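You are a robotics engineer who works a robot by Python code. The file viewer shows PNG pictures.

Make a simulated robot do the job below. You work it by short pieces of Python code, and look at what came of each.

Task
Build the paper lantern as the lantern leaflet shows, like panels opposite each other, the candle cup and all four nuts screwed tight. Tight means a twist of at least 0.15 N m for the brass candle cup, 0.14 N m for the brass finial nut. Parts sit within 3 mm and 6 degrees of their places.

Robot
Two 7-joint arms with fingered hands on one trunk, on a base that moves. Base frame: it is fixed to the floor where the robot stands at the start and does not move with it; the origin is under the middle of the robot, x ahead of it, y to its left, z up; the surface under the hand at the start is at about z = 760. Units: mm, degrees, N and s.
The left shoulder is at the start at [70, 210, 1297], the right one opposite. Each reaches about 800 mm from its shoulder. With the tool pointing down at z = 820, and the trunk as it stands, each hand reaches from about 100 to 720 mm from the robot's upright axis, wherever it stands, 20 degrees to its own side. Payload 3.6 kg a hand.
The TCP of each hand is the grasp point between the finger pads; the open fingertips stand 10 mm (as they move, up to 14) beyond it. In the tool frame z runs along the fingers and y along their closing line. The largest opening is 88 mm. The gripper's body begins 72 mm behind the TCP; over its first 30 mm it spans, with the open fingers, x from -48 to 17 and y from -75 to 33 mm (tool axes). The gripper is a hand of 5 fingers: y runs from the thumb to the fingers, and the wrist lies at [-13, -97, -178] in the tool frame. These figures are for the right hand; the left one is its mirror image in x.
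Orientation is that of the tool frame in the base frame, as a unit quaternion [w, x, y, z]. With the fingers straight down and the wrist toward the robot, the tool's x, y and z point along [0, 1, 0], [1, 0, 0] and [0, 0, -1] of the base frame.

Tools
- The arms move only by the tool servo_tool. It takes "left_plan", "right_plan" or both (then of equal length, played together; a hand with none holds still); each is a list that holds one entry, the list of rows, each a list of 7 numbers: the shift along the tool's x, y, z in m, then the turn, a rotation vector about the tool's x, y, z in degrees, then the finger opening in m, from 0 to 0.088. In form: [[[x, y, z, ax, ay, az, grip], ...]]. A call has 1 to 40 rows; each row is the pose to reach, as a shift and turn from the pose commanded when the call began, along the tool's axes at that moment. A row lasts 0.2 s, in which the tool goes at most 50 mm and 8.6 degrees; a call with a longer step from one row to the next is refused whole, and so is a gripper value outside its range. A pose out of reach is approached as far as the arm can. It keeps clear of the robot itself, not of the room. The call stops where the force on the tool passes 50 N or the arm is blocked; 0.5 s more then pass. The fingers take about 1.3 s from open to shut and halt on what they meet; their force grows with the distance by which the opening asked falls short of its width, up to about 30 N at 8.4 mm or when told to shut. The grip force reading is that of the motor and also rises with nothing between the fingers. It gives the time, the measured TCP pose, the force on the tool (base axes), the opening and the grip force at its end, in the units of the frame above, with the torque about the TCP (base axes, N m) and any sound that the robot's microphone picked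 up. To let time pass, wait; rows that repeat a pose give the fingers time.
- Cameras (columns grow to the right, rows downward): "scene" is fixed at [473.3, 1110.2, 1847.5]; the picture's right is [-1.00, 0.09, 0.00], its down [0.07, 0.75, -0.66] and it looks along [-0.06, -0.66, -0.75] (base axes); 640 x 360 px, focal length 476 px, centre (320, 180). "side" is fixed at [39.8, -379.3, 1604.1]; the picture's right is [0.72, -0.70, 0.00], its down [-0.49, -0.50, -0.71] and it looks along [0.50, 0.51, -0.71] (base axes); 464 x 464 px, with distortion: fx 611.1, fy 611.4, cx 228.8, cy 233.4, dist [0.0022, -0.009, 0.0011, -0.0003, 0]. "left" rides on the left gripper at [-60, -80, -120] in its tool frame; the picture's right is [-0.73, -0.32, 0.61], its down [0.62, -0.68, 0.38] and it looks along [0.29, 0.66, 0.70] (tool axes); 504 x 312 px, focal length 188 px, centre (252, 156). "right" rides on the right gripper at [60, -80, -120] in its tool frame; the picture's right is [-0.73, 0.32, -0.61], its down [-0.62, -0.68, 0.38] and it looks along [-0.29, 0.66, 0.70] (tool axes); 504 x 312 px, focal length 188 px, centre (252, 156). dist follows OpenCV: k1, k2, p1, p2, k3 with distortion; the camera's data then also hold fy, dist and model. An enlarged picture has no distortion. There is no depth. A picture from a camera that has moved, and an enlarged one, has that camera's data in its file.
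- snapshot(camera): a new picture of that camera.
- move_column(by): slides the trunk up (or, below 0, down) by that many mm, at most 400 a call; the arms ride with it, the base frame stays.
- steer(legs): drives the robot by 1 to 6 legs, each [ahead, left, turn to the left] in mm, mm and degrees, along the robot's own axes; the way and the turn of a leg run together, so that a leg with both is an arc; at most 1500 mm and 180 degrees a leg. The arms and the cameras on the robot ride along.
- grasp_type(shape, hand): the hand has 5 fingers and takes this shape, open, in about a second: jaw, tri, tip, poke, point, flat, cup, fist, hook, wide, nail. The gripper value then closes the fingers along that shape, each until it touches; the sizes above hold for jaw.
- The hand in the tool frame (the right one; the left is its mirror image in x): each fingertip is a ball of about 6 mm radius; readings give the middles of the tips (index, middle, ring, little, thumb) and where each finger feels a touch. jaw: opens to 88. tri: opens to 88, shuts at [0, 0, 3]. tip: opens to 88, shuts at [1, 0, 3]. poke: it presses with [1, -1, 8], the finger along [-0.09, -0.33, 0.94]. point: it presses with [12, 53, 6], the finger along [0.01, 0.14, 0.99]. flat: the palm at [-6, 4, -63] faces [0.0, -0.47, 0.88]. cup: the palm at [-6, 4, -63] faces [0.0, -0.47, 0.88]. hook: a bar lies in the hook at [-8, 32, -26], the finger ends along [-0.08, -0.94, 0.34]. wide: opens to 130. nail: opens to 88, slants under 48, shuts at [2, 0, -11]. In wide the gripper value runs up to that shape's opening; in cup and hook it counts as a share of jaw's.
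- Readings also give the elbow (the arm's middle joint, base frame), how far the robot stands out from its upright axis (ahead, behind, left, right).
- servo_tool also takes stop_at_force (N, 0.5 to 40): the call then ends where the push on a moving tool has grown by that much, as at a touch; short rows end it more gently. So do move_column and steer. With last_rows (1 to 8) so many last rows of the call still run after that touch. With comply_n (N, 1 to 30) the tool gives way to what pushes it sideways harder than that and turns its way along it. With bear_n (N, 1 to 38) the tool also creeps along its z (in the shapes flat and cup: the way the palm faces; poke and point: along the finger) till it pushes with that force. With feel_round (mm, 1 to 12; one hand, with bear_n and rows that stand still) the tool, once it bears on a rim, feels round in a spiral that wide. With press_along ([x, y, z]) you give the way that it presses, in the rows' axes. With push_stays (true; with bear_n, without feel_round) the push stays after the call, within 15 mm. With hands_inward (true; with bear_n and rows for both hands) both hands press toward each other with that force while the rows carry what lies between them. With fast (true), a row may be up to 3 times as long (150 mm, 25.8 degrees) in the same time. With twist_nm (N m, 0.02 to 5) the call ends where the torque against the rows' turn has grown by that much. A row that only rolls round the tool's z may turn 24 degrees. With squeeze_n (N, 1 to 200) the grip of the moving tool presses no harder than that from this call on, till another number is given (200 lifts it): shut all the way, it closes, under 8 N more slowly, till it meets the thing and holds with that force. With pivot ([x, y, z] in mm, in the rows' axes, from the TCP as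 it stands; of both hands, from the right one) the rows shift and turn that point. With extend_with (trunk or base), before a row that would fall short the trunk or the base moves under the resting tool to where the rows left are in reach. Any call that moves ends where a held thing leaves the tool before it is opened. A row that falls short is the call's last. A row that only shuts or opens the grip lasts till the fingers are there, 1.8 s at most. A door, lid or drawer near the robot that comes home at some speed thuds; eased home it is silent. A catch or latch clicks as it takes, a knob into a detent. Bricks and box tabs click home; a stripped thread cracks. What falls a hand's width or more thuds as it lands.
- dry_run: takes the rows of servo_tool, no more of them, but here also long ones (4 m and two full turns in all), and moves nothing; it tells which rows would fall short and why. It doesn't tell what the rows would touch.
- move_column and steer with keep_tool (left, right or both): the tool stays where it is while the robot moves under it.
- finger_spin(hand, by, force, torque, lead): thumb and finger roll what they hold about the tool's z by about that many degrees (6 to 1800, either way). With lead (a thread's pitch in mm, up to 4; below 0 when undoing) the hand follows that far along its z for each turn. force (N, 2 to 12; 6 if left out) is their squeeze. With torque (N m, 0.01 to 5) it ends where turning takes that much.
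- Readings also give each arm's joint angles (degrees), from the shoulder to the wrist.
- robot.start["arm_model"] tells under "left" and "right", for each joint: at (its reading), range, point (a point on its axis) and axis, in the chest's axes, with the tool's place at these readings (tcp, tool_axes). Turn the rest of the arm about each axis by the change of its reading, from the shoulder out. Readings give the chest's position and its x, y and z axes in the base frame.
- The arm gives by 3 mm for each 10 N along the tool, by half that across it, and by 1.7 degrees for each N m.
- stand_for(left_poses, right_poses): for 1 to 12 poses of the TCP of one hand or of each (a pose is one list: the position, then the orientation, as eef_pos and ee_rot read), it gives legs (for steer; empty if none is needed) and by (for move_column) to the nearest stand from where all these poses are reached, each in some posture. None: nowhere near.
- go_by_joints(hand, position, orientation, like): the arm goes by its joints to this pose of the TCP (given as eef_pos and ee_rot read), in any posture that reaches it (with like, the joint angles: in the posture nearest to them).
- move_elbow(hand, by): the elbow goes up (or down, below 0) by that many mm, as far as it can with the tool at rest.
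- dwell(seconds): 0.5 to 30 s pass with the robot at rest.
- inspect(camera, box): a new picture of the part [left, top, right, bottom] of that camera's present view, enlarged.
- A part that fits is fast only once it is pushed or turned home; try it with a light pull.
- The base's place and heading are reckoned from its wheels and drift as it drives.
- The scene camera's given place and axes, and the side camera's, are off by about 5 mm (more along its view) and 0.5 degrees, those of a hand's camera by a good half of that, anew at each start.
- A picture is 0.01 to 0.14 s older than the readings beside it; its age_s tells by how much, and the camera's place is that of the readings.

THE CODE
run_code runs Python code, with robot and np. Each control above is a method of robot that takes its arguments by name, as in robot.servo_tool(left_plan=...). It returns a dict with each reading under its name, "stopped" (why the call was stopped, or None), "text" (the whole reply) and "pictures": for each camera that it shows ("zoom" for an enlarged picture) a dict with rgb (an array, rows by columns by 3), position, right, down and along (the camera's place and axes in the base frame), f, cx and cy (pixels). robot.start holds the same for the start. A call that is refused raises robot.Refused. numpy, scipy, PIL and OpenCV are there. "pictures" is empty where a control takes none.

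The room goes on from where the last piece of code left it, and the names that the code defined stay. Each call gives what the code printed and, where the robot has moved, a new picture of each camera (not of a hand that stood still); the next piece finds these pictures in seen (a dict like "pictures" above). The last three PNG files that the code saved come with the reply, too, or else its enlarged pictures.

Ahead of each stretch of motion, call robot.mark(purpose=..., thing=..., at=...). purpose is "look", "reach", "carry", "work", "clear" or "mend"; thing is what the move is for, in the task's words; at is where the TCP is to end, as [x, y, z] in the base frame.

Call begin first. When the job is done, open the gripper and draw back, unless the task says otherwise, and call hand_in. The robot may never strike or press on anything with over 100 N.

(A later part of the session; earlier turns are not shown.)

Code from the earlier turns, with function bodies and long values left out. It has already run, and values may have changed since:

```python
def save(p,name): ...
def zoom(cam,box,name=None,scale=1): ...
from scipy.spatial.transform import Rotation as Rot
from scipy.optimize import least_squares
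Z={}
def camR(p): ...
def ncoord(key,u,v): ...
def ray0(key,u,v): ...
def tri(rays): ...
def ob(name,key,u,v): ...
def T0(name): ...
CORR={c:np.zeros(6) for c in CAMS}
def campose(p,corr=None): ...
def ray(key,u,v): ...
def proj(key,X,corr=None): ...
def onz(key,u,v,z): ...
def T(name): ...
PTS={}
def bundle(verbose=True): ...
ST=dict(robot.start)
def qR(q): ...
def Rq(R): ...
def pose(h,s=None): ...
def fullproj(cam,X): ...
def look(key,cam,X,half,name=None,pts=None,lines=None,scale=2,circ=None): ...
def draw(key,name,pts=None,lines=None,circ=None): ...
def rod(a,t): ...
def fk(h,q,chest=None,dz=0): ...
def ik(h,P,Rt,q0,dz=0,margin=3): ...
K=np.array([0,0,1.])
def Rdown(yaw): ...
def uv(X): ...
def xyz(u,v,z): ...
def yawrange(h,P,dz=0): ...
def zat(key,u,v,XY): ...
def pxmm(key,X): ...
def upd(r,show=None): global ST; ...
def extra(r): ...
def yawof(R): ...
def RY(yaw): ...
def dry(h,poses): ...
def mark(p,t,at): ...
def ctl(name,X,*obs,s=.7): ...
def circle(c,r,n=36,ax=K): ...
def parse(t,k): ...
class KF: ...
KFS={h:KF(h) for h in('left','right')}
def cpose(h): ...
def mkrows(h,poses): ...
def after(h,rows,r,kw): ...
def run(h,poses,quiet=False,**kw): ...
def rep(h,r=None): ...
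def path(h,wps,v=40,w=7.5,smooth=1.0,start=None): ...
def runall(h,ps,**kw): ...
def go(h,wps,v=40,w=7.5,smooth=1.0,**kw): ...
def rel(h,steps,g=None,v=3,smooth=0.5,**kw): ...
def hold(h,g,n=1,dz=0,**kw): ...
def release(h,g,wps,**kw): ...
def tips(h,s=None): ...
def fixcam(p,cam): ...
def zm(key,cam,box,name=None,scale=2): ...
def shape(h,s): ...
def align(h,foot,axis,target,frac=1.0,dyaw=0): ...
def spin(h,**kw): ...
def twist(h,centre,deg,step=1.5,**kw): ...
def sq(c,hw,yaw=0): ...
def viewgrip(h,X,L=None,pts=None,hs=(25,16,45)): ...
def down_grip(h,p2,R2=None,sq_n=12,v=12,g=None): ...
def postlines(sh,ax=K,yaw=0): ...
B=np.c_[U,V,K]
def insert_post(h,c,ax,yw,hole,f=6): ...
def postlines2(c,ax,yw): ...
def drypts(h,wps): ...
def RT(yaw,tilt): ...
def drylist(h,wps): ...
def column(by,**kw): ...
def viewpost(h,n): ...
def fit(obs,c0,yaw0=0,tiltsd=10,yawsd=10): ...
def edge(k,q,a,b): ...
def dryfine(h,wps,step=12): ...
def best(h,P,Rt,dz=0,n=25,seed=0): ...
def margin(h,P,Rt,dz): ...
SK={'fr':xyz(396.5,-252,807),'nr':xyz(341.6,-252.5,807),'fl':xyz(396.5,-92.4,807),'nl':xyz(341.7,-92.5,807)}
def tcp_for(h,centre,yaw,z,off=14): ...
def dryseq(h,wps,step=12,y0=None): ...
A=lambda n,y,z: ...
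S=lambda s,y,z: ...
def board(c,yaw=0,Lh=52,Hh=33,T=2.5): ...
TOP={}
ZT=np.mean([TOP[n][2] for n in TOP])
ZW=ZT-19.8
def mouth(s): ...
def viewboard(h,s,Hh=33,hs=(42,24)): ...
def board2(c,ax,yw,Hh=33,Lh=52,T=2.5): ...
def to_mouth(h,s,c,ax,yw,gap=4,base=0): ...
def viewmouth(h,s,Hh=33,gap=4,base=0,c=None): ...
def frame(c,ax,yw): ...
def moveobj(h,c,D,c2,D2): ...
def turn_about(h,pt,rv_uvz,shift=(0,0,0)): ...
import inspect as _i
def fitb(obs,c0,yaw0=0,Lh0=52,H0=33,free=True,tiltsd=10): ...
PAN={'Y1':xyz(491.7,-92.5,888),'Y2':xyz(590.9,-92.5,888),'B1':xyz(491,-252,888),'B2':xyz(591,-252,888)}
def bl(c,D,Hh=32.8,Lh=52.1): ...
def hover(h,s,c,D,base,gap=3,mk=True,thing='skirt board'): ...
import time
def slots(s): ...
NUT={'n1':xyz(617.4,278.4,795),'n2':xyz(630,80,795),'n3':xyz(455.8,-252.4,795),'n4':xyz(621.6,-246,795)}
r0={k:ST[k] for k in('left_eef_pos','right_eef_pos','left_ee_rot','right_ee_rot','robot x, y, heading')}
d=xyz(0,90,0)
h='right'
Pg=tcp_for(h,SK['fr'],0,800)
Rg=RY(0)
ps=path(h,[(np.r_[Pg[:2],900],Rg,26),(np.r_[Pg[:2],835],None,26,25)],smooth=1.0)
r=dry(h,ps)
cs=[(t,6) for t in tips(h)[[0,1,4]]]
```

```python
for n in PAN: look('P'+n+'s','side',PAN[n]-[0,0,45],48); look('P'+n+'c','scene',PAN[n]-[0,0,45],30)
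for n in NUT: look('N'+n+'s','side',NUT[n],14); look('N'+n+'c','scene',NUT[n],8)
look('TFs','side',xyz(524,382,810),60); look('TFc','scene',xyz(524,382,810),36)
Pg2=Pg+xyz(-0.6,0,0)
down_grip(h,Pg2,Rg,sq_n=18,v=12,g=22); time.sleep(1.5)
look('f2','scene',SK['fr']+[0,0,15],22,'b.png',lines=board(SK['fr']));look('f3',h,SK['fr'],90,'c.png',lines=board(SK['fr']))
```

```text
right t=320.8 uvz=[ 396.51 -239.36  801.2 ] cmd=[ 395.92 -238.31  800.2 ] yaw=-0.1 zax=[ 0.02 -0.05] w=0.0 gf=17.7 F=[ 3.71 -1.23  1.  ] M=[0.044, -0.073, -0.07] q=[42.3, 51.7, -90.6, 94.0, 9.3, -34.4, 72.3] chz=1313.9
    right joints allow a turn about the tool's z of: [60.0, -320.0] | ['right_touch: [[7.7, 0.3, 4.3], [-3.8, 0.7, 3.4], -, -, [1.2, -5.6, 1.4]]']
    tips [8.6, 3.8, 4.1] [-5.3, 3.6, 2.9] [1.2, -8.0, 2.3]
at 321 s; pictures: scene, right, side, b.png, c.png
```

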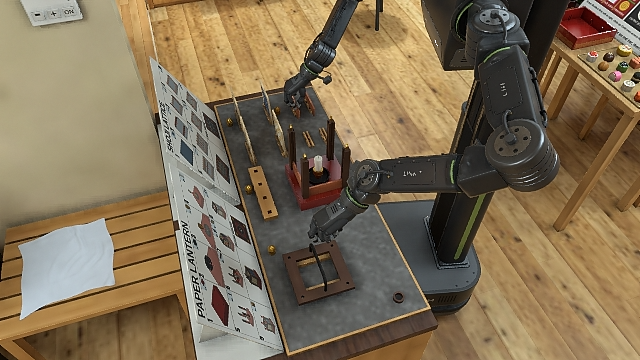

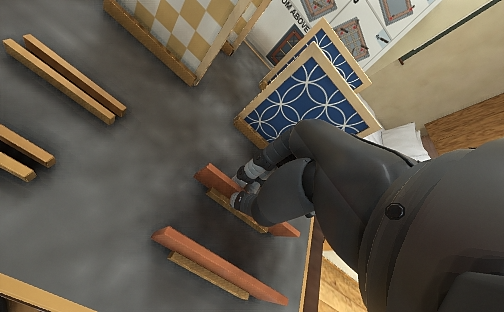

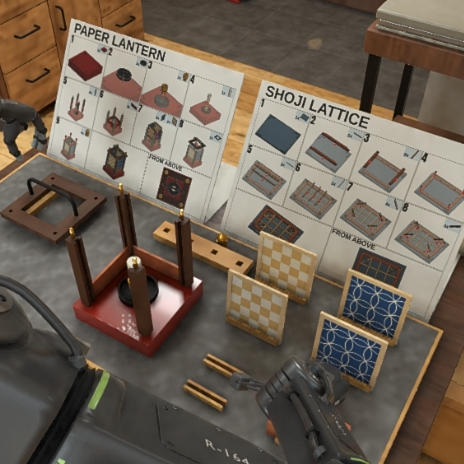

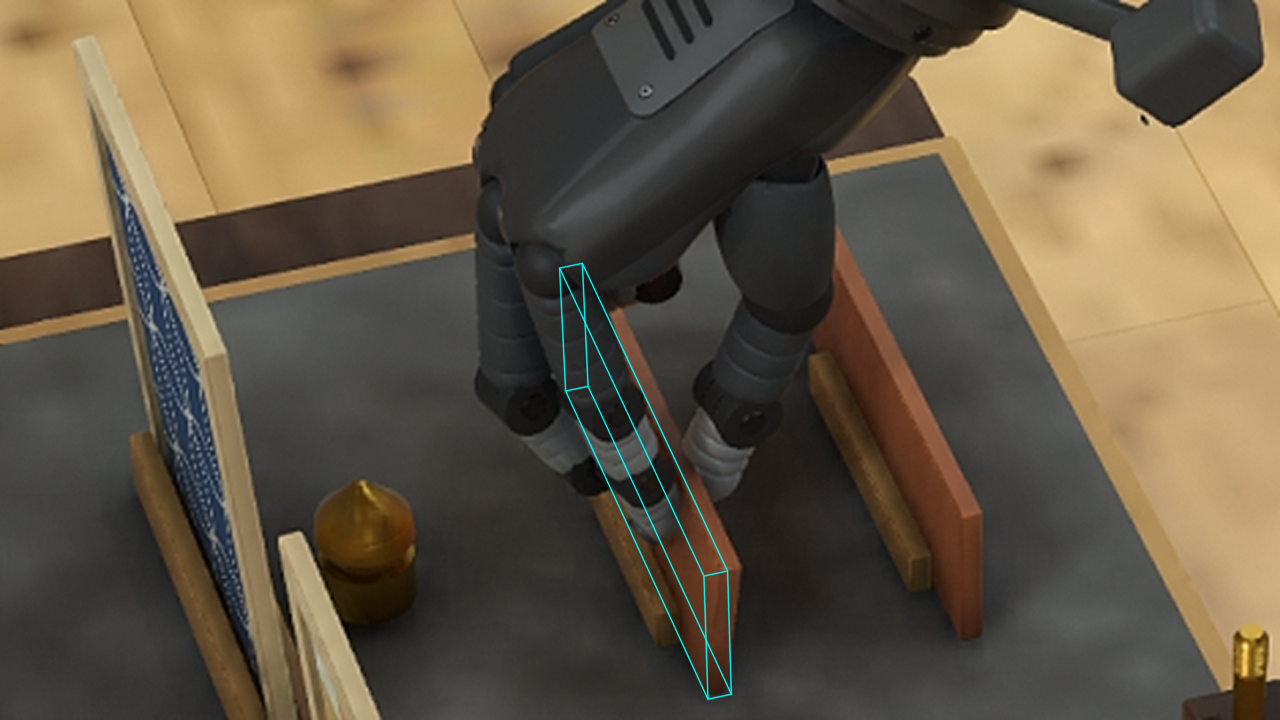

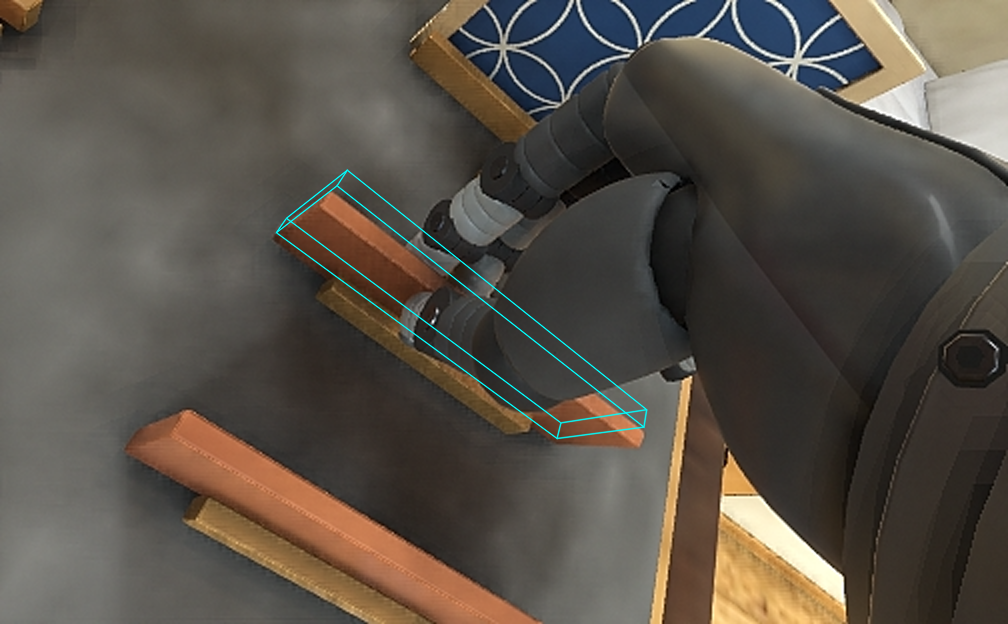

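```python
p,R=cpose(h); m=mouth('R'); print(uv(m[0]),m[1:])
yw=90+m[1]
Pl=tcp_for(h,m[0],yw,1013)
p1=p+xyz(-1.5,0,0)
wps=[(p1+[0,0,5],None,0,5),(p1+[0,0,25],None,0,10),(np.r_[p1[:2],865],None,0,30),(xyz(405,-160,965),RY(30),0),(np.r_[(Pl+xyz(0,-40,0))[:2],1016],RY(yw-3),0),(Pl,RY(yw),0,20)]
ps=path(h,wps,w=7.5); r=dry(h,ps)
if 'every row' in r['text']:
    mark('carry','skirt board',Pl); run(h,ps)
time.sleep(1.5)
X=m[0]+[0,0,30]
look('g1','side',X,60,'a.png',pts=list(TOP.values()));look('g2','scene',X,22,'b.png',pts=list(TOP.values()));look('g3',h,X,90,'c.png',pts=list(TOP.values()))
```

```text
[429.27  38.83 960.95] (np.float64(0.9610175261428572), np.float64(115.6804933390664))
dry 21 : every row is in reach | right fingertips at the last pose, as now bent (base frame): [[383.0, 138.0, 1012.0], [395.0, 142.0, 1013.0], [413.0, 136.0, 1067.0], [422.0, 138.0, 1072.0], [393.0, 129.0, 1014.0]]
   (pose differs from commanded) [-3.51 -0.29  2.2 ] [ 0.56 -0.18 -0.16]
right t=325.9 uvz=[ 411.76   38.31 1015.2 ] cmd=[ 411.85   38.31 1015.14] yaw=90.8 zax=[0.16 0.5 ] w=0.0 gf=17.6 F=[-0.07 -0.7  -0.9 ] M=[-0.01, 0.002, 0.02] q=[82.1, 25.0, -101.8, 100.7, 103.0, -44.7, -39.0] chz=1310.5
    right joints allow a turn about the tool's z of: [180.0, -100.0] | ['right_touch: [[6.3, -1.5, 2.4], [-6.6, -1.0, 2.5], -, -, [2.0, -5.8, 1.8]]']
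at 326 s; pictures: scene, right, side, a.png, b.png, c.png
```

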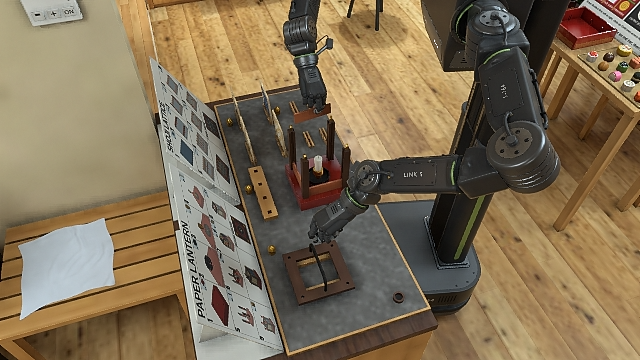

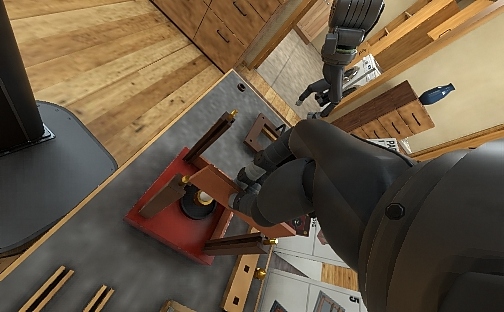

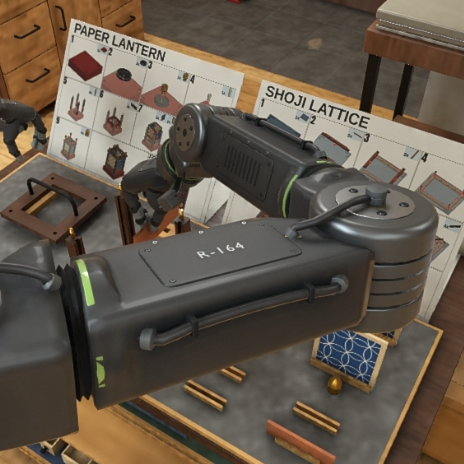

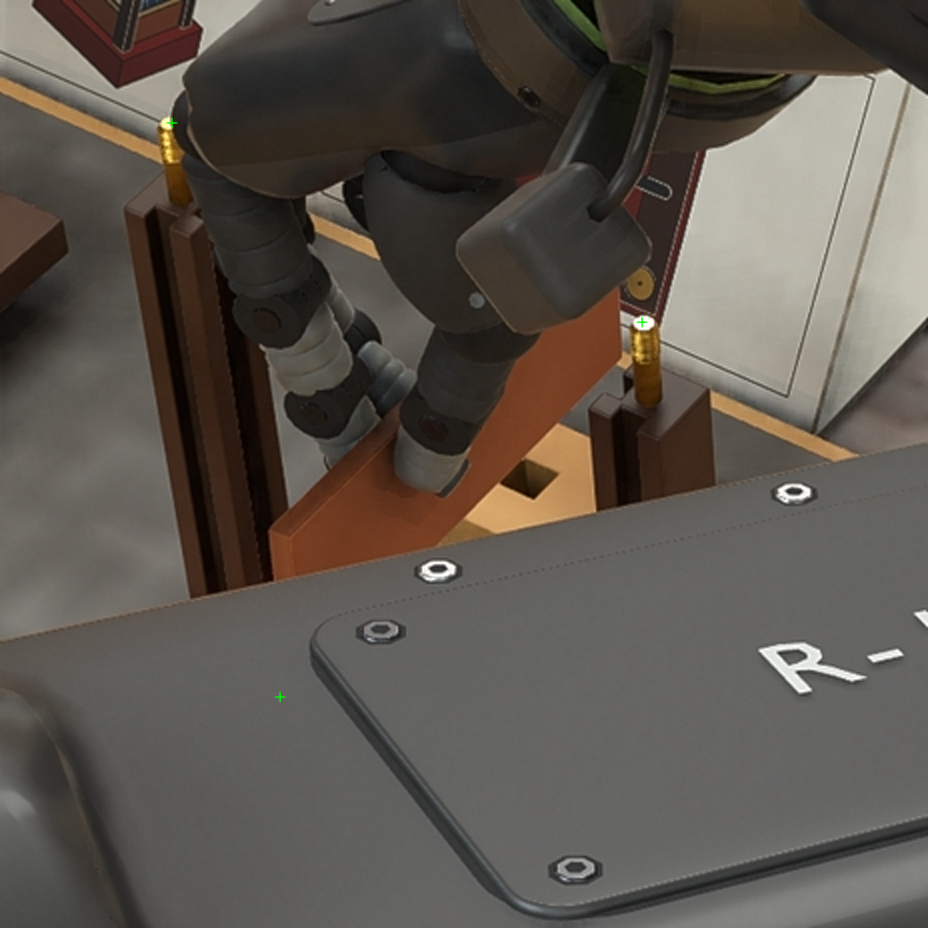

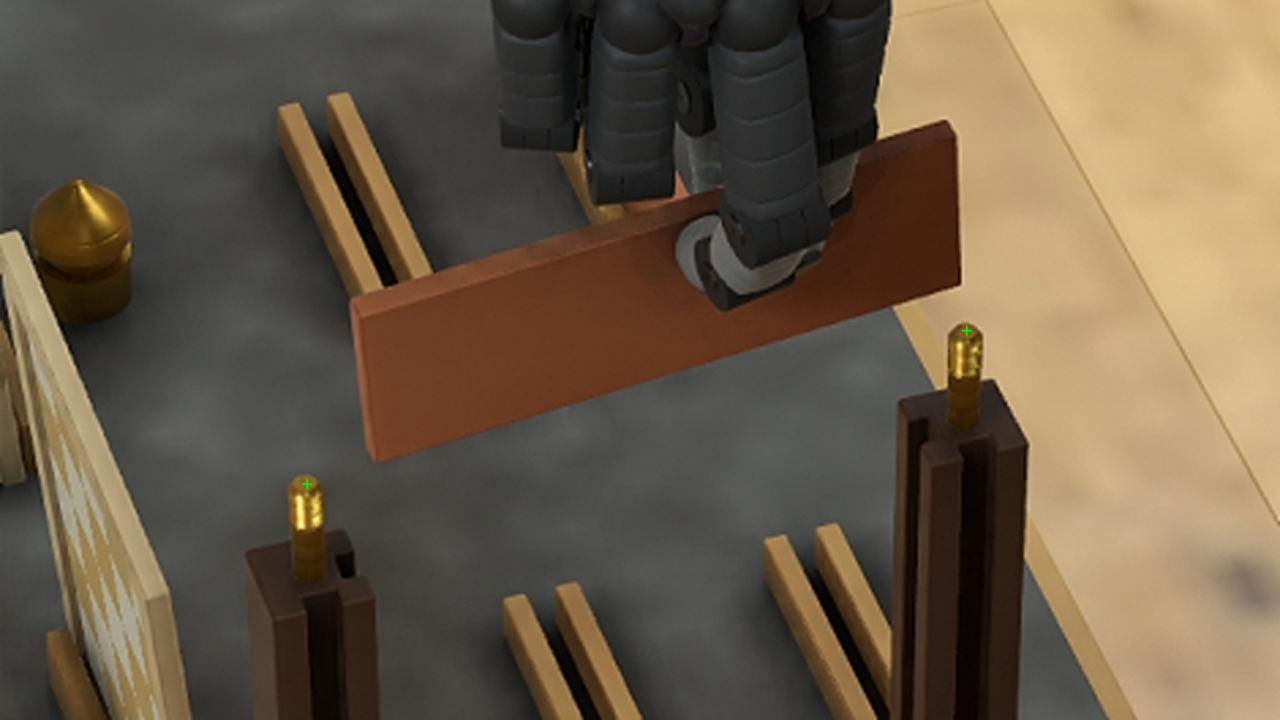

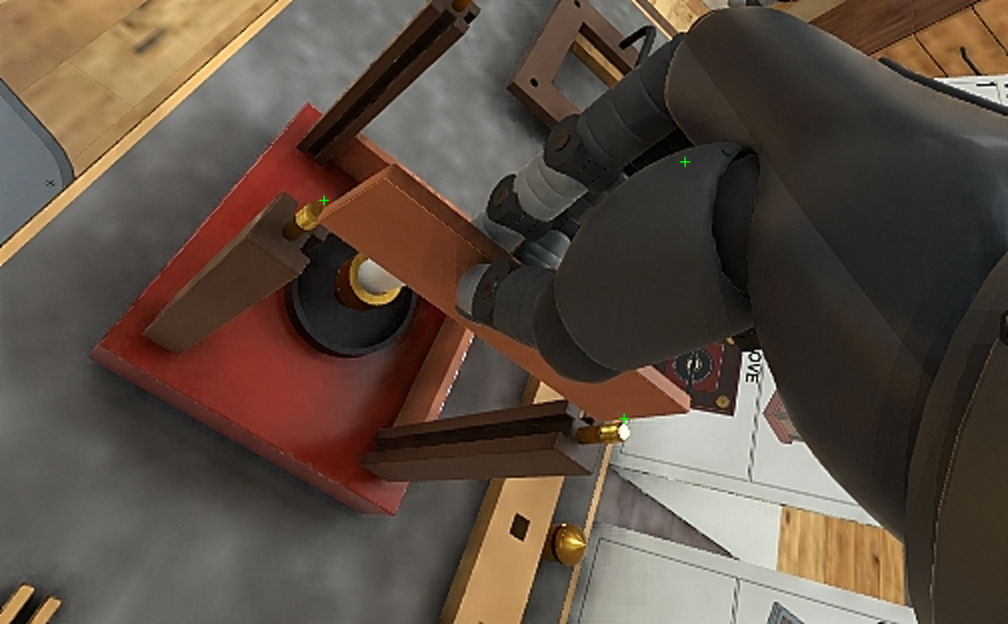

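```python
def settle(h,s=0.5):
    r=upd(robot.dwell(seconds=s)); KFS[h].meas(); rep(h)
settle(h); print(uv(Pl))
obs=[('g2',(364,317),(1,-1,1)),('g2',(349,299),(-1,-1,1)),('g2',(377,462),(1,-1,0)),('g2',(364,443),(-1,-1,0)),('g2',(957,137),(1,1,1)),('g2',(946,120),(-1,1,1)),('g2',(962,285),(1,1,0)),
('g1',(269,527),(1,1,1)),('g1',(291,536),(-1,1,1)),('g1',(623,363),(-1,-1,0)),('g1',(445,533),(-1,-1,0),(-1,1,0)),('g1',(395,408),(1,1,1),(1,-1,1))]
c,D=fitb(obs,m[0]+[0,0,25],yaw0=90,Lh0=52.1,H0=32.8,free=False)
look('g3',h,X,90,'c.png',pts=list(TOP.values()),lines=bl(c,D))
x,e=tri([ray('g1',643,323),ray('g2',306,484)]);print('FR',uv(x),e,uv(TOP['FR'])); print('NR',uv(onz('g2',966,331,ZT)),uv(TOP['NR']))
```

```text
right t=326.4 uvz=[ 411.71   38.11 1015.2 ] cmd=[ 411.78   38.21 1015.17] yaw=90.8 zax=[0.17 0.52] w=0.0 gf=17.9 F=[-0.58 -0.68  0.1 ] M=[0.022, 0.005, 0.01] q=[82.1, 25.0, -101.7, 100.7, 103.0, -44.7, -39.0] chz=1310.5
[ 415.27   38.6  1013.  ]
fit [423.48  35.84 986.09] lean [4.05 1.23] yaw 92.3 Lh,H [52.03 32.79] sd [0.12 0.19 0.13 0.46 0.15 0.19 0.05 0.05] res [0.9 0.1 0.4 0.6 0.2 0.4 0.4 0.4 0.2 0.9 0.6 0.2]
 ends [371.62  33.76 989.8 ] [475.34  37.92 982.37]
FR [487.19  39.59 980.6 ] [0.06, 0.06] [487.1   39.8  980.75]
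NR [371.5   37.68 980.75] [371.44  37.86 980.92]
at 326 s; pictures: scene, side, c.png
```

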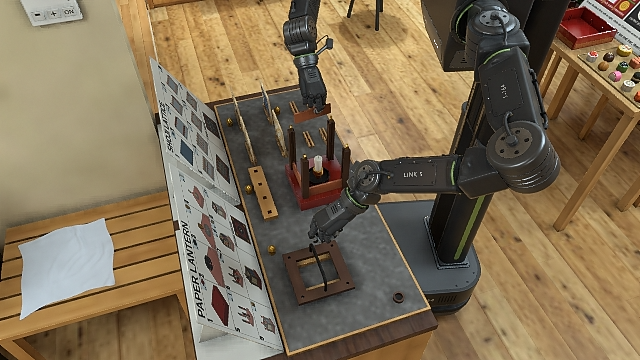

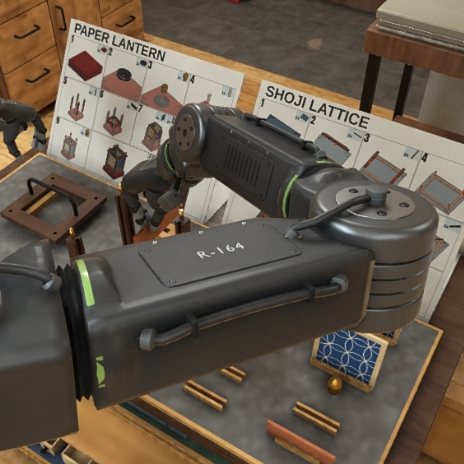

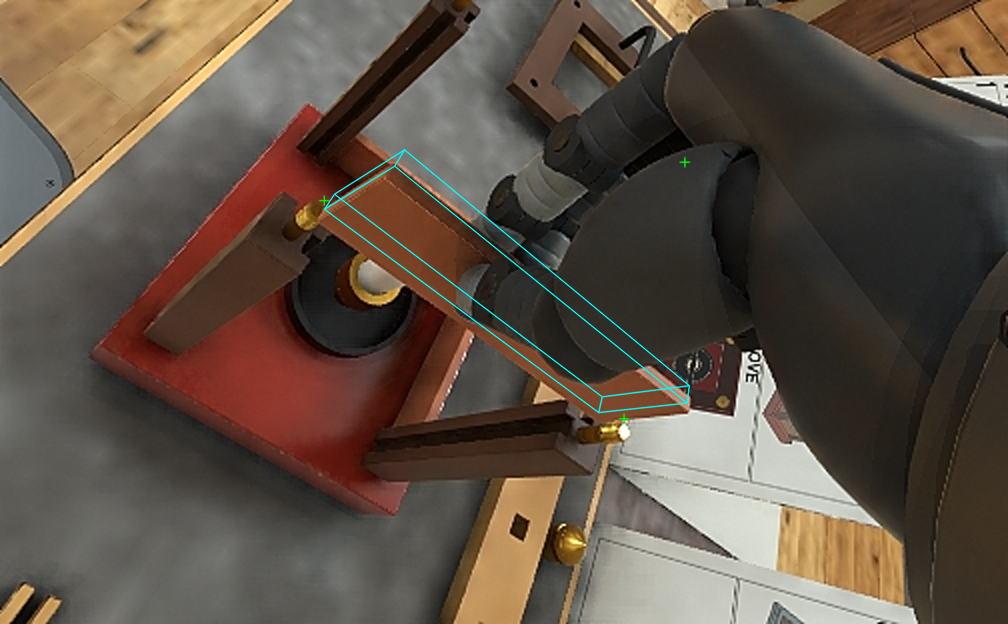

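```python
TOP['FR']=xyz(487.15,39.65,ZT);TOP['NR']=xyz(371.45,37.75,ZT)
def hover(h,s,c,D,base,gap=3,mk=True,thing='skirt board',zalign=986):
    m=mouth(s); Dt=frame(None,K,m[1]+base); p2,R2=moveobj(h,c,D,m[0]+[0,0,gap],Dt); p,R=cpose(h)
    p1,_=moveobj(h,c,D,np.r_[m[0][:2],min(c[2],zalign)],Dt)
    print('to',uv(p2),yawof(R2),np.degrees(uv(R2[:,2])[:2]))
    if mk: mark('carry',thing,p2)
    return go(h,[(p1,R2,0,5),(p2,None,0,6)],w=4,smooth=0.5)
hover(h,'R',c,D,90); time.sleep(1.2)
m=mouth('R');X=m[0]+[0,0,14]
look('g1','side',X,45,'a.png',pts=list(TOP.values()));look('g2','scene',X,17,'b.png',pts=list(TOP.values()));look('g3',h,X,60,'c.png',pts=list(TOP.values()))
```

```text
to [415.62  40.79 992.18] 89.49787383695633 [4.26 1.65]
right t=328.1 uvz=[416.36  41.91 992.4 ] cmd=[415.85  41.15 992.25] yaw=89.6 zax=[4.17 1.56] w=0.0 gf=17.5 F=[-0.07 -0.29 -0.7 ] M=[0.01, -0.002, 0.02] q=[79.6, 25.1, -103.5, 101.0, 96.3, -39.1, -37.5] chz=1310.5
    right joints allow a turn about the tool's z of: [10.0, -140.0] | ['right_touch: [[7.3, -1.2, 3.5], [-6.4, -0.6, 2.5], -, -, [3.4, -6.3, 2.1]]']
at 328 s; pictures: scene, right, side, a.png, b.png, c.png
```

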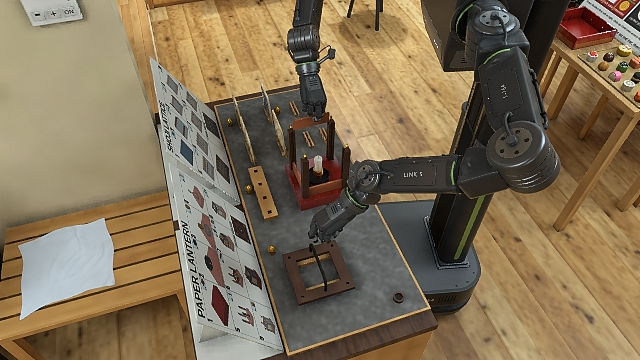

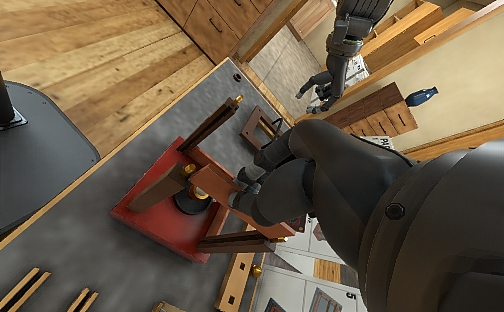

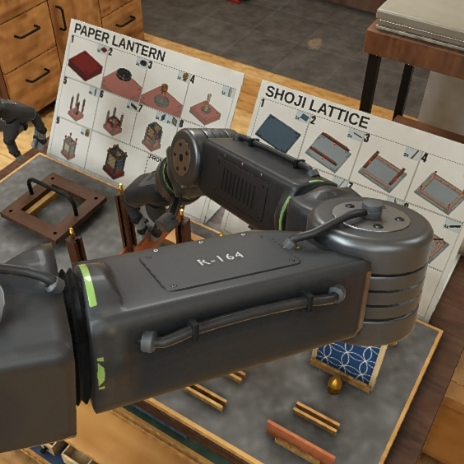

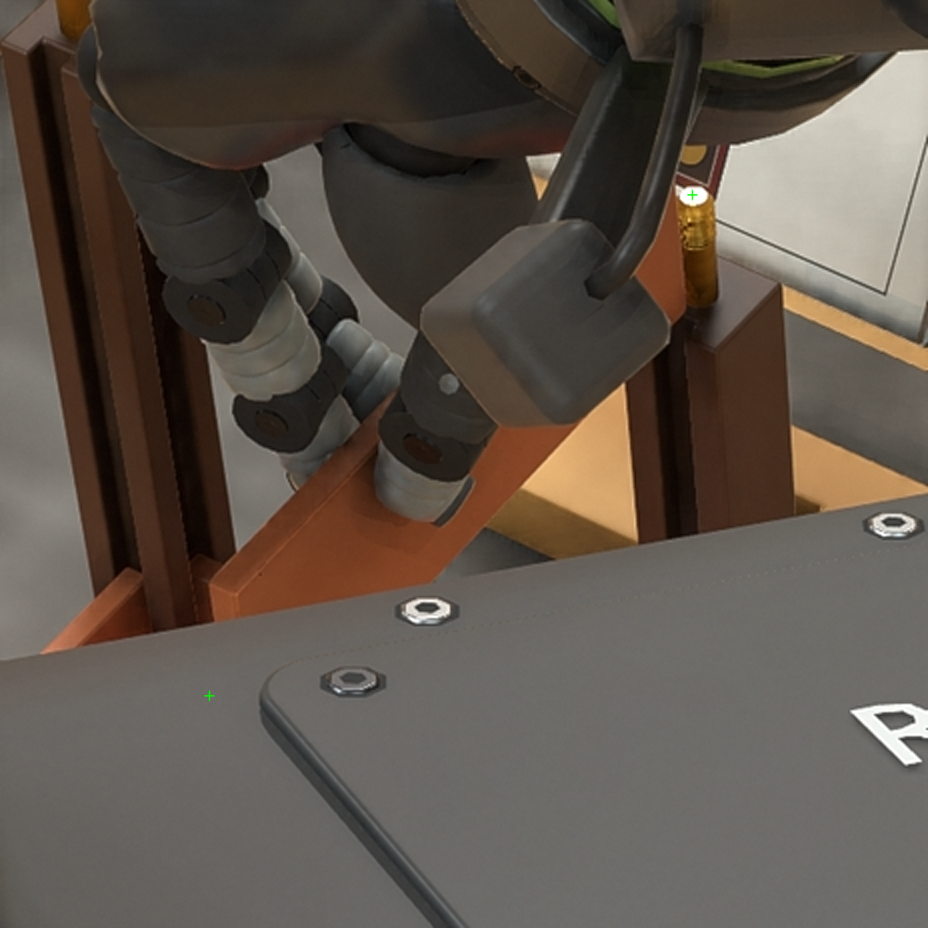

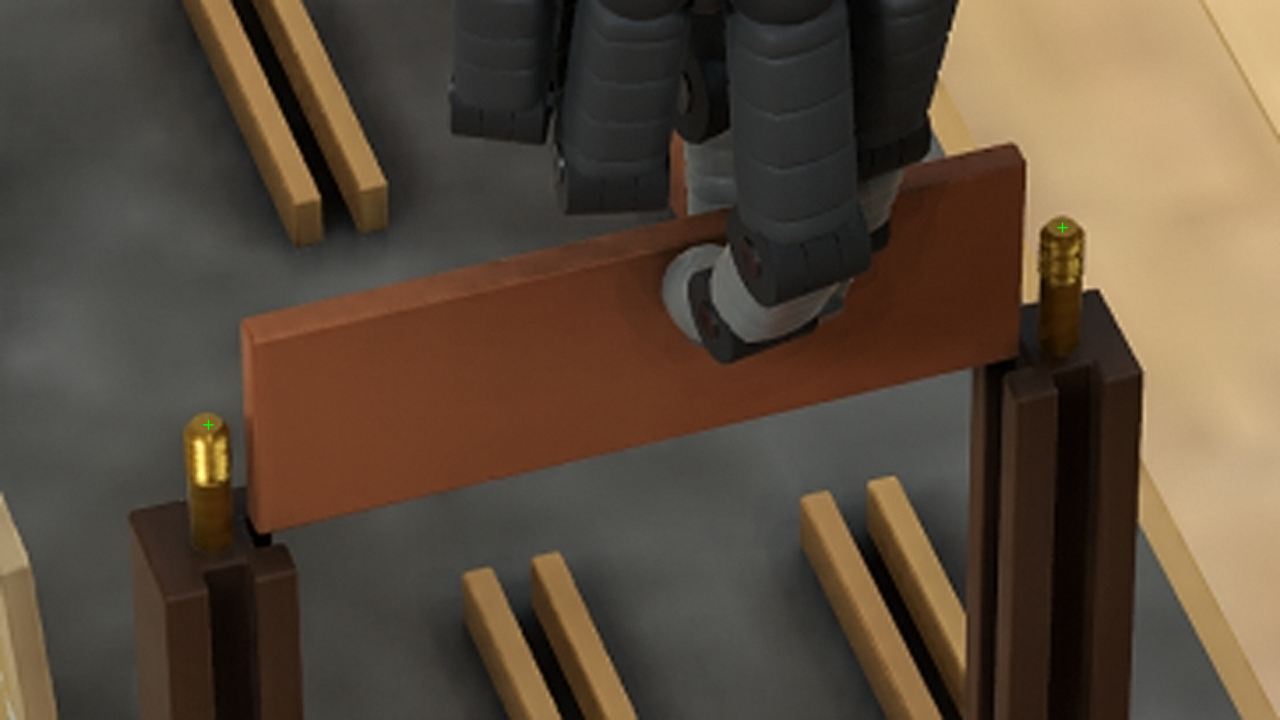

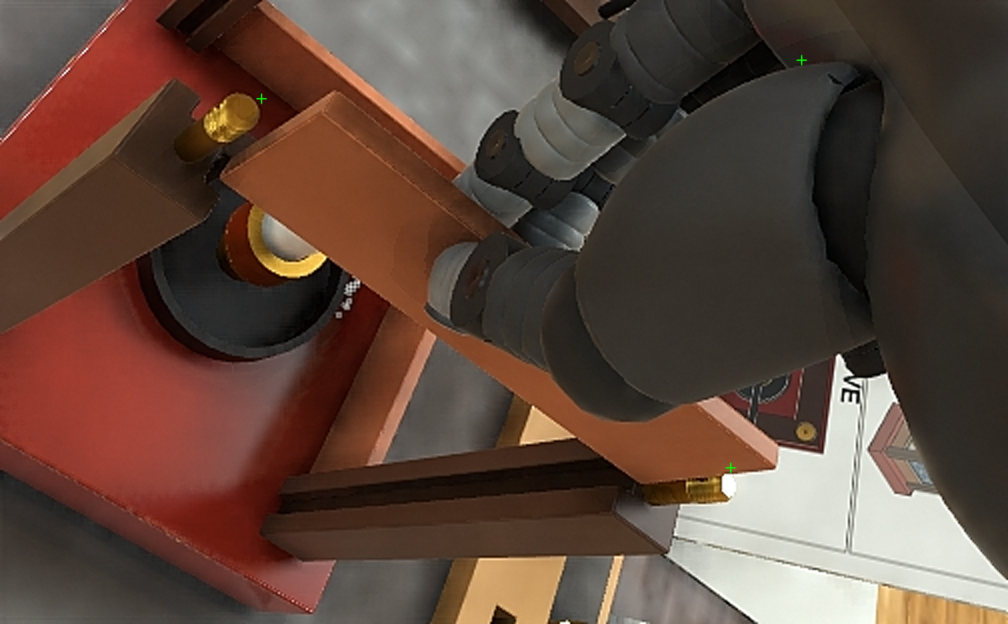

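```python
def fitj(obs,refs,c0,yaw0,Lh0=52.1,H0=32.8,free=False,T=2.5,sgh=0.3):
    "board fit; hand-camera pictures get a common pose correction tied by refs [(key,(u,v),world)]"
    def pj(k,X,x):
        cam=Z[k]['cam']
        return proj(k,X)[0] if cam in('side','scene') else proj(k,X,CORR[cam]+x[8:14])[0]
    def res(x,det=False):
        R=B@Rot.from_rotvec(np.radians([x[3],x[4],0])).as_matrix()@rod(K,np.radians(x[5])); out=[];dd=[]
        mm=lambda m:x[:3]+R@np.array([m[0]*T,m[1]*x[6],m[2]*x[7]])
        for o in obs:
            k,q,m=o[:3]; X=mm(m); sg=0.3 if Z[k]['cam'] in('side','scene') else sgh
            a=pj(k,X,x)
            if len(o)==3: e=(a-q)*pxmm(k,X)
            else:
                b=pj(k,mm(o[3]),x); d=(b-a)/np.linalg.norm(b-a); e=np.array([(d[0]*(q[1]-a[1])-d[1]*(q[0]-a[0]))*pxmm(k,X)])
            out+=list(e/sg); dd.append(np.linalg.norm(e))
        for k,q,X in refs:
            e=(pj(k,X,x)-q)*pxmm(k,X); out+=list(e/0.2); dd.append(np.linalg.norm(e))
        s=2 if free else .05
        return dd if det else np.r_[out,x[3:5]/10,(x[5]-yaw0)/10,(x[6]-Lh0)/s,(x[7]-H0)/s,x[8:11]/3,x[11:14]/.5]
    s=least_squares(res,np.r_[c0,0,0,yaw0,Lh0,H0,np.zeros(6)]); x=s.x; R=B@Rot.from_rotvec(np.radians([x[3],x[4],0])).as_matrix(); D=R@rod(K,np.radians(x[5]))
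    sd=np.sqrt(np.diag(np.linalg.inv(s.jac.T@s.jac)))
    print('fit',uv(x[:3]),'lean',np.degrees(uv(R[:,2])[:2]),'yaw %.1f'%x[5],'Lh,H',x[6:8],'cam',x[8:],'sd',sd[:8],'res',np.round(res(x,True),1))
    print(' ends',uv(x[:3]+D[:,1]*x[6]),uv(x[:3]-D[:,1]*x[6]))
    return x[:3],D
obs=[('g2',(255,344),(1,-1,1)),('g2',(240,319),(-1,-1,1)),('g2',(260,534),(1,-1,0)),('g2',(1026,166),(1,1,1)),('g2',(1015,142),(-1,1,1)),('g2',(1020,357),(1,1,0)),
('g1',(212,581),(1,1,1)),('g1',(237,594),(-1,1,1)),('g1',(686,310),(-1,-1,0)),('g1',(440,578),(-1,-1,0),(-1,1,0)),('g1',(395,390),(1,1,1),(1,-1,1))]
c,D=fitb(obs,m[0]+[0,0,3],yaw0=90,Lh0=52.1,H0=32.8,free=False)
oh=[('g3',(323,111),(-1,1,1)),('g3',(335,90),(1,1,1)),('g3',(222,177),(-1,1,0)),('g3',(776,467),(-1,-1,1)),('g3',(778,446),(1,-1,1)),('g3',(643,486),(-1,-1,0))]
refs=[('g3',(243,109),TOP['NR']),('g3',(729,485),TOP['FR'])]
c,D=fitj(obs+oh,refs,m[0]+[0,0,3],90); slots('R')
```

```text
fit [429.88  39.14 962.83] lean [-0.12  0.6 ] yaw 91.3 Lh,H [52.06 32.8 ] sd [0.13 0.2  0.14 0.48 0.15 0.18 0.05 0.05] res [0.3 0.1 0.3 0.2 0.2 0.1 0.5 0.3 0.5 0.3 0. ]
 ends [377.83  38.01 962.74] [481.94  40.28 962.92]
fit [429.94  39.32 962.9 ] lean [-0.15  0.46] yaw 91.3 Lh,H [52.06 32.8 ] cam [ 3.29 -0.06  3.   -0.45  0.58 -0.22] sd [0.11 0.17 0.12 0.38 0.12 0.12 0.04 0.05] res [0.3 0.1 0.3 0.2 0.2 0.  0.6 0.3 0.5 0.4 0.1 0.3 0.5 0.6 0.7 0.4 0.2 0.2 0.2]
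 ends [377.89  38.16 962.77] [481.98  40.48 963.03]
want ends [481.55  39.56] [377.05  37.84]
at 328 s; pictures: none, as the robot has not moved
```

```python
def enter(h,s,c,D,base,depth=7,thing='skirt board'):
    m=mouth(s); Dt=frame(None,K,m[1]+base); p1,R1=moveobj(h,c,D,np.r_[m[0][:2],c[2]-0.3],Dt); p2=p1+[0,0,ZW-depth-c[2]]
    mark('carry',thing,p2)
    r=go(h,[(p1,R1,0,1,1.5),(p2,None,0,2.5)],w=2,smooth=0.5); time.sleep(.8); return r
enter(h,'R',c,D,90)
look('g1','side',X,45,'a.png',pts=list(TOP.values()));look('g2','scene',X,17,'b.png',pts=list(TOP.values()));look('g3',h,X,60,'c.png',pts=list(TOP.values()))
```

```text
right t=329.8 uvz=[415.47  39.96 984.4 ] cmd=[415.34  40.24 983.39] yaw=89.3 zax=[4.03 1.91] w=0.0 gf=18.1 F=[-0.97 -0.58  0.7 ] M=[-0.019, -0.036, -0.03] q=[78.6, 25.6, -103.7, 100.6, 95.9, -38.4, -38.1] chz=1310.5
    right joints allow a turn about the tool's z of: [10.0, -140.0] | ['right_touch: [[6.7, -0.5, 3.5], [-7.0, -0.9, 2.4], -, -, [3.0, -6.3, 2.1]]']
at 330 s; pictures: scene, right, side, a.png, b.png, c.png
```

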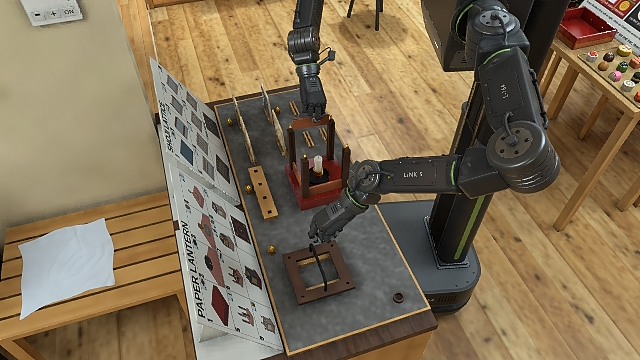

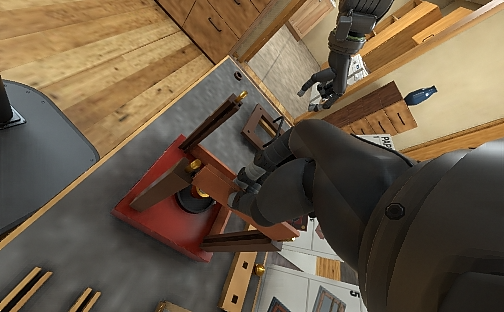

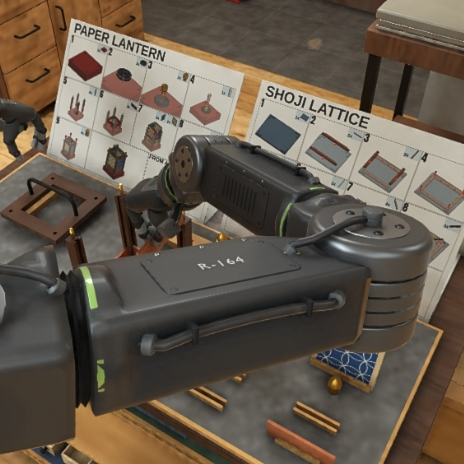

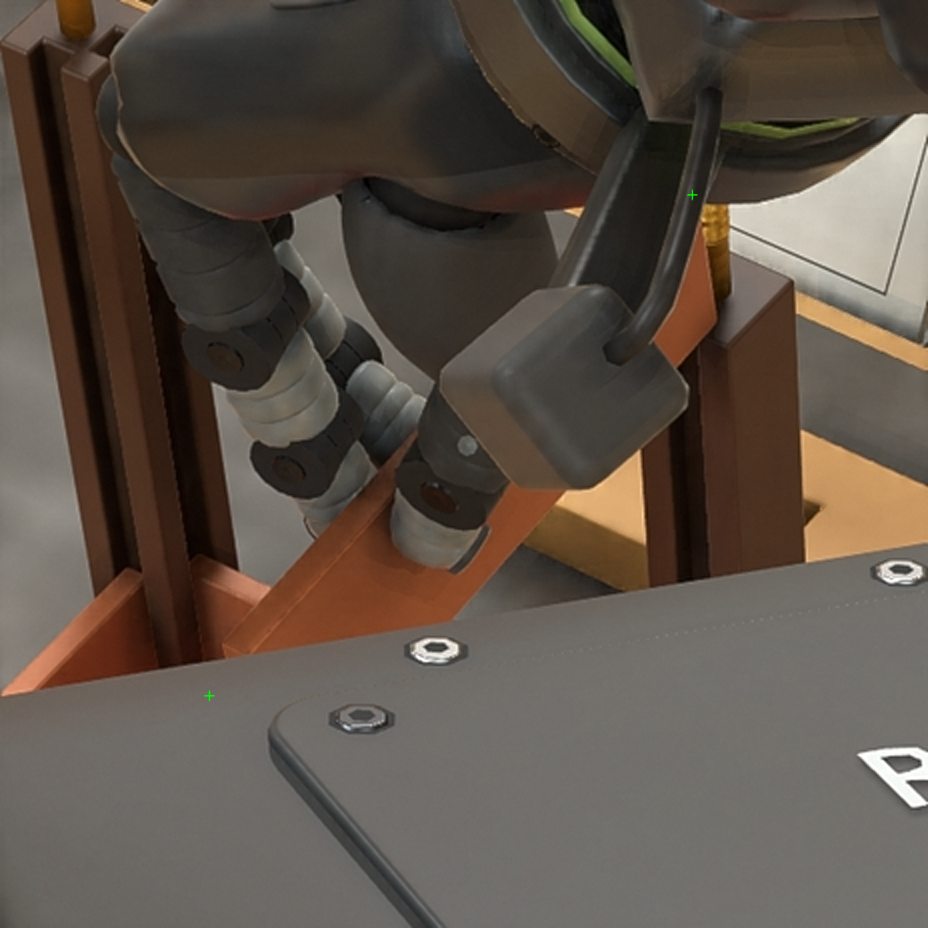

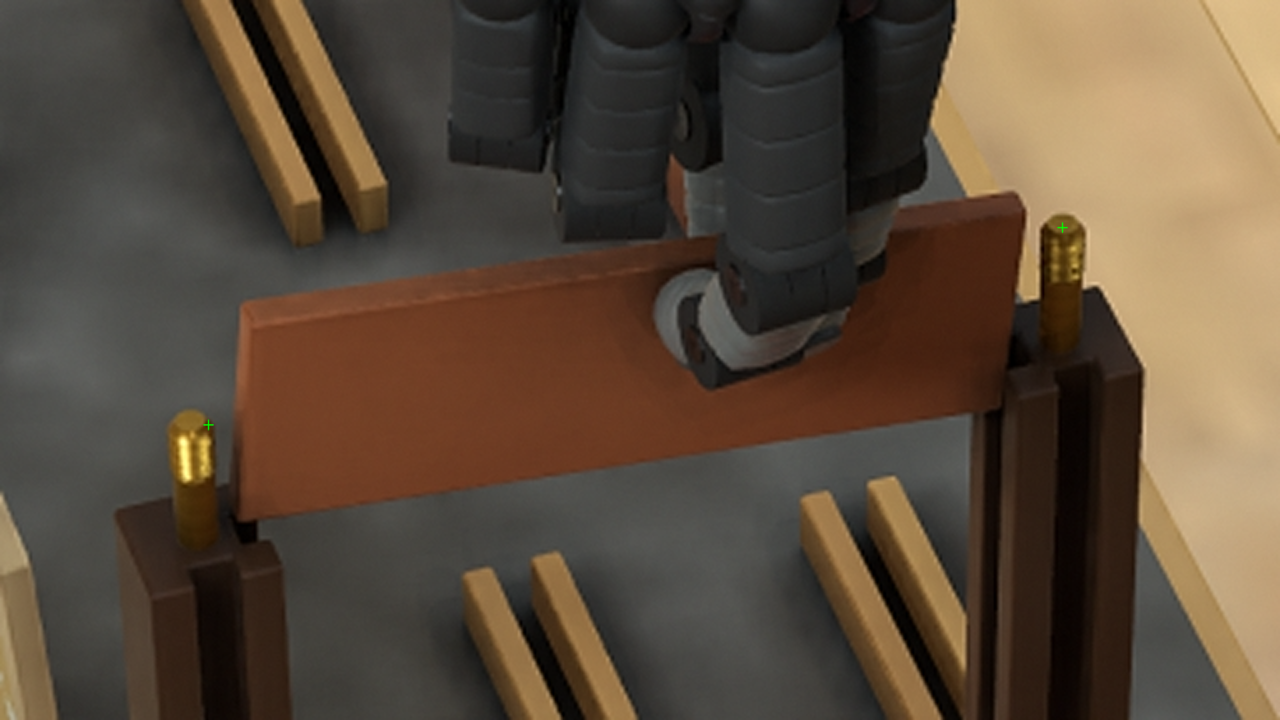

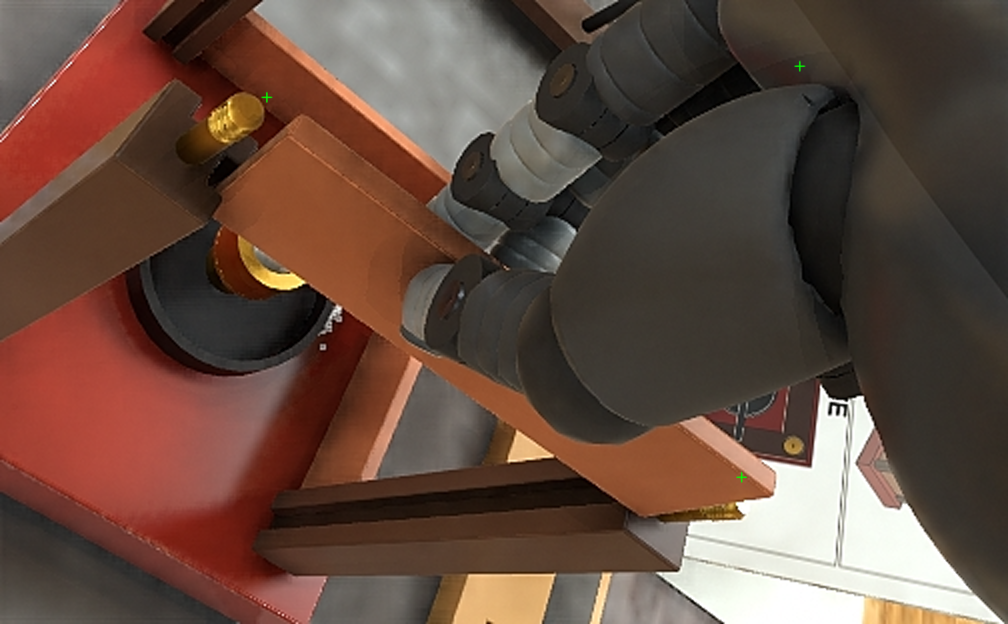

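```python
obs=[('g2',(254,326),(1,-1,1)),('g2',(240,301),(-1,-1,1)),('g2',(242,522),(1,-1,0)),('g2',(1026,214),(1,1,1)),('g2',(1016,191),(-1,1,1)),('g2',(995,409),(1,1,0),(1,-1,0)),('g2',(1010,360),(1,1,0),(1,1,1)),
('g1',(222,645),(1,1,1)),('g1',(718,318),(-1,-1,0)),('g1',(460,618),(-1,-1,0),(-1,1,0)),('g1',(410,440),(1,1,1),(1,-1,1)),('g1',(703,232),(-1,-1,0),(-1,-1,1))]
c,D=fitb(obs,m[0]+[0,0,3],yaw0=90,Lh0=52.1,H0=32.8,free=False)
print('FR',uv(onz('g2',190,422,ZT)),'NR',uv(onz('g2',1063,225,ZT)))
look('k4',h,TOP['FR']+[0,0,-16],20,'a.png');look('k5','scene',TOP['FR']+[0,0,-14],7,'b.png');look('k6','side',TOP['FR']+[0,0,-14],16,'c.png')
```

```text
fit [431.41  36.14 957.27] lean [-5.12  0.16] yaw 89.9 Lh,H [52.1 32.8] sd [0.13 0.2  0.15 0.49 0.16 0.16 0.05 0.05] res [0.1 0.3 0.3 0.3 0.1 0.  0.3 0.2 0.1 0.3 0.2 0.2]
 ends [379.53  36.22 952.61] [483.3   36.05 961.93]
FR [489.22  38.39 980.75] NR [371.21  37.29 980.75]
at 330 s; pictures: a.png, b.png, c.png
```

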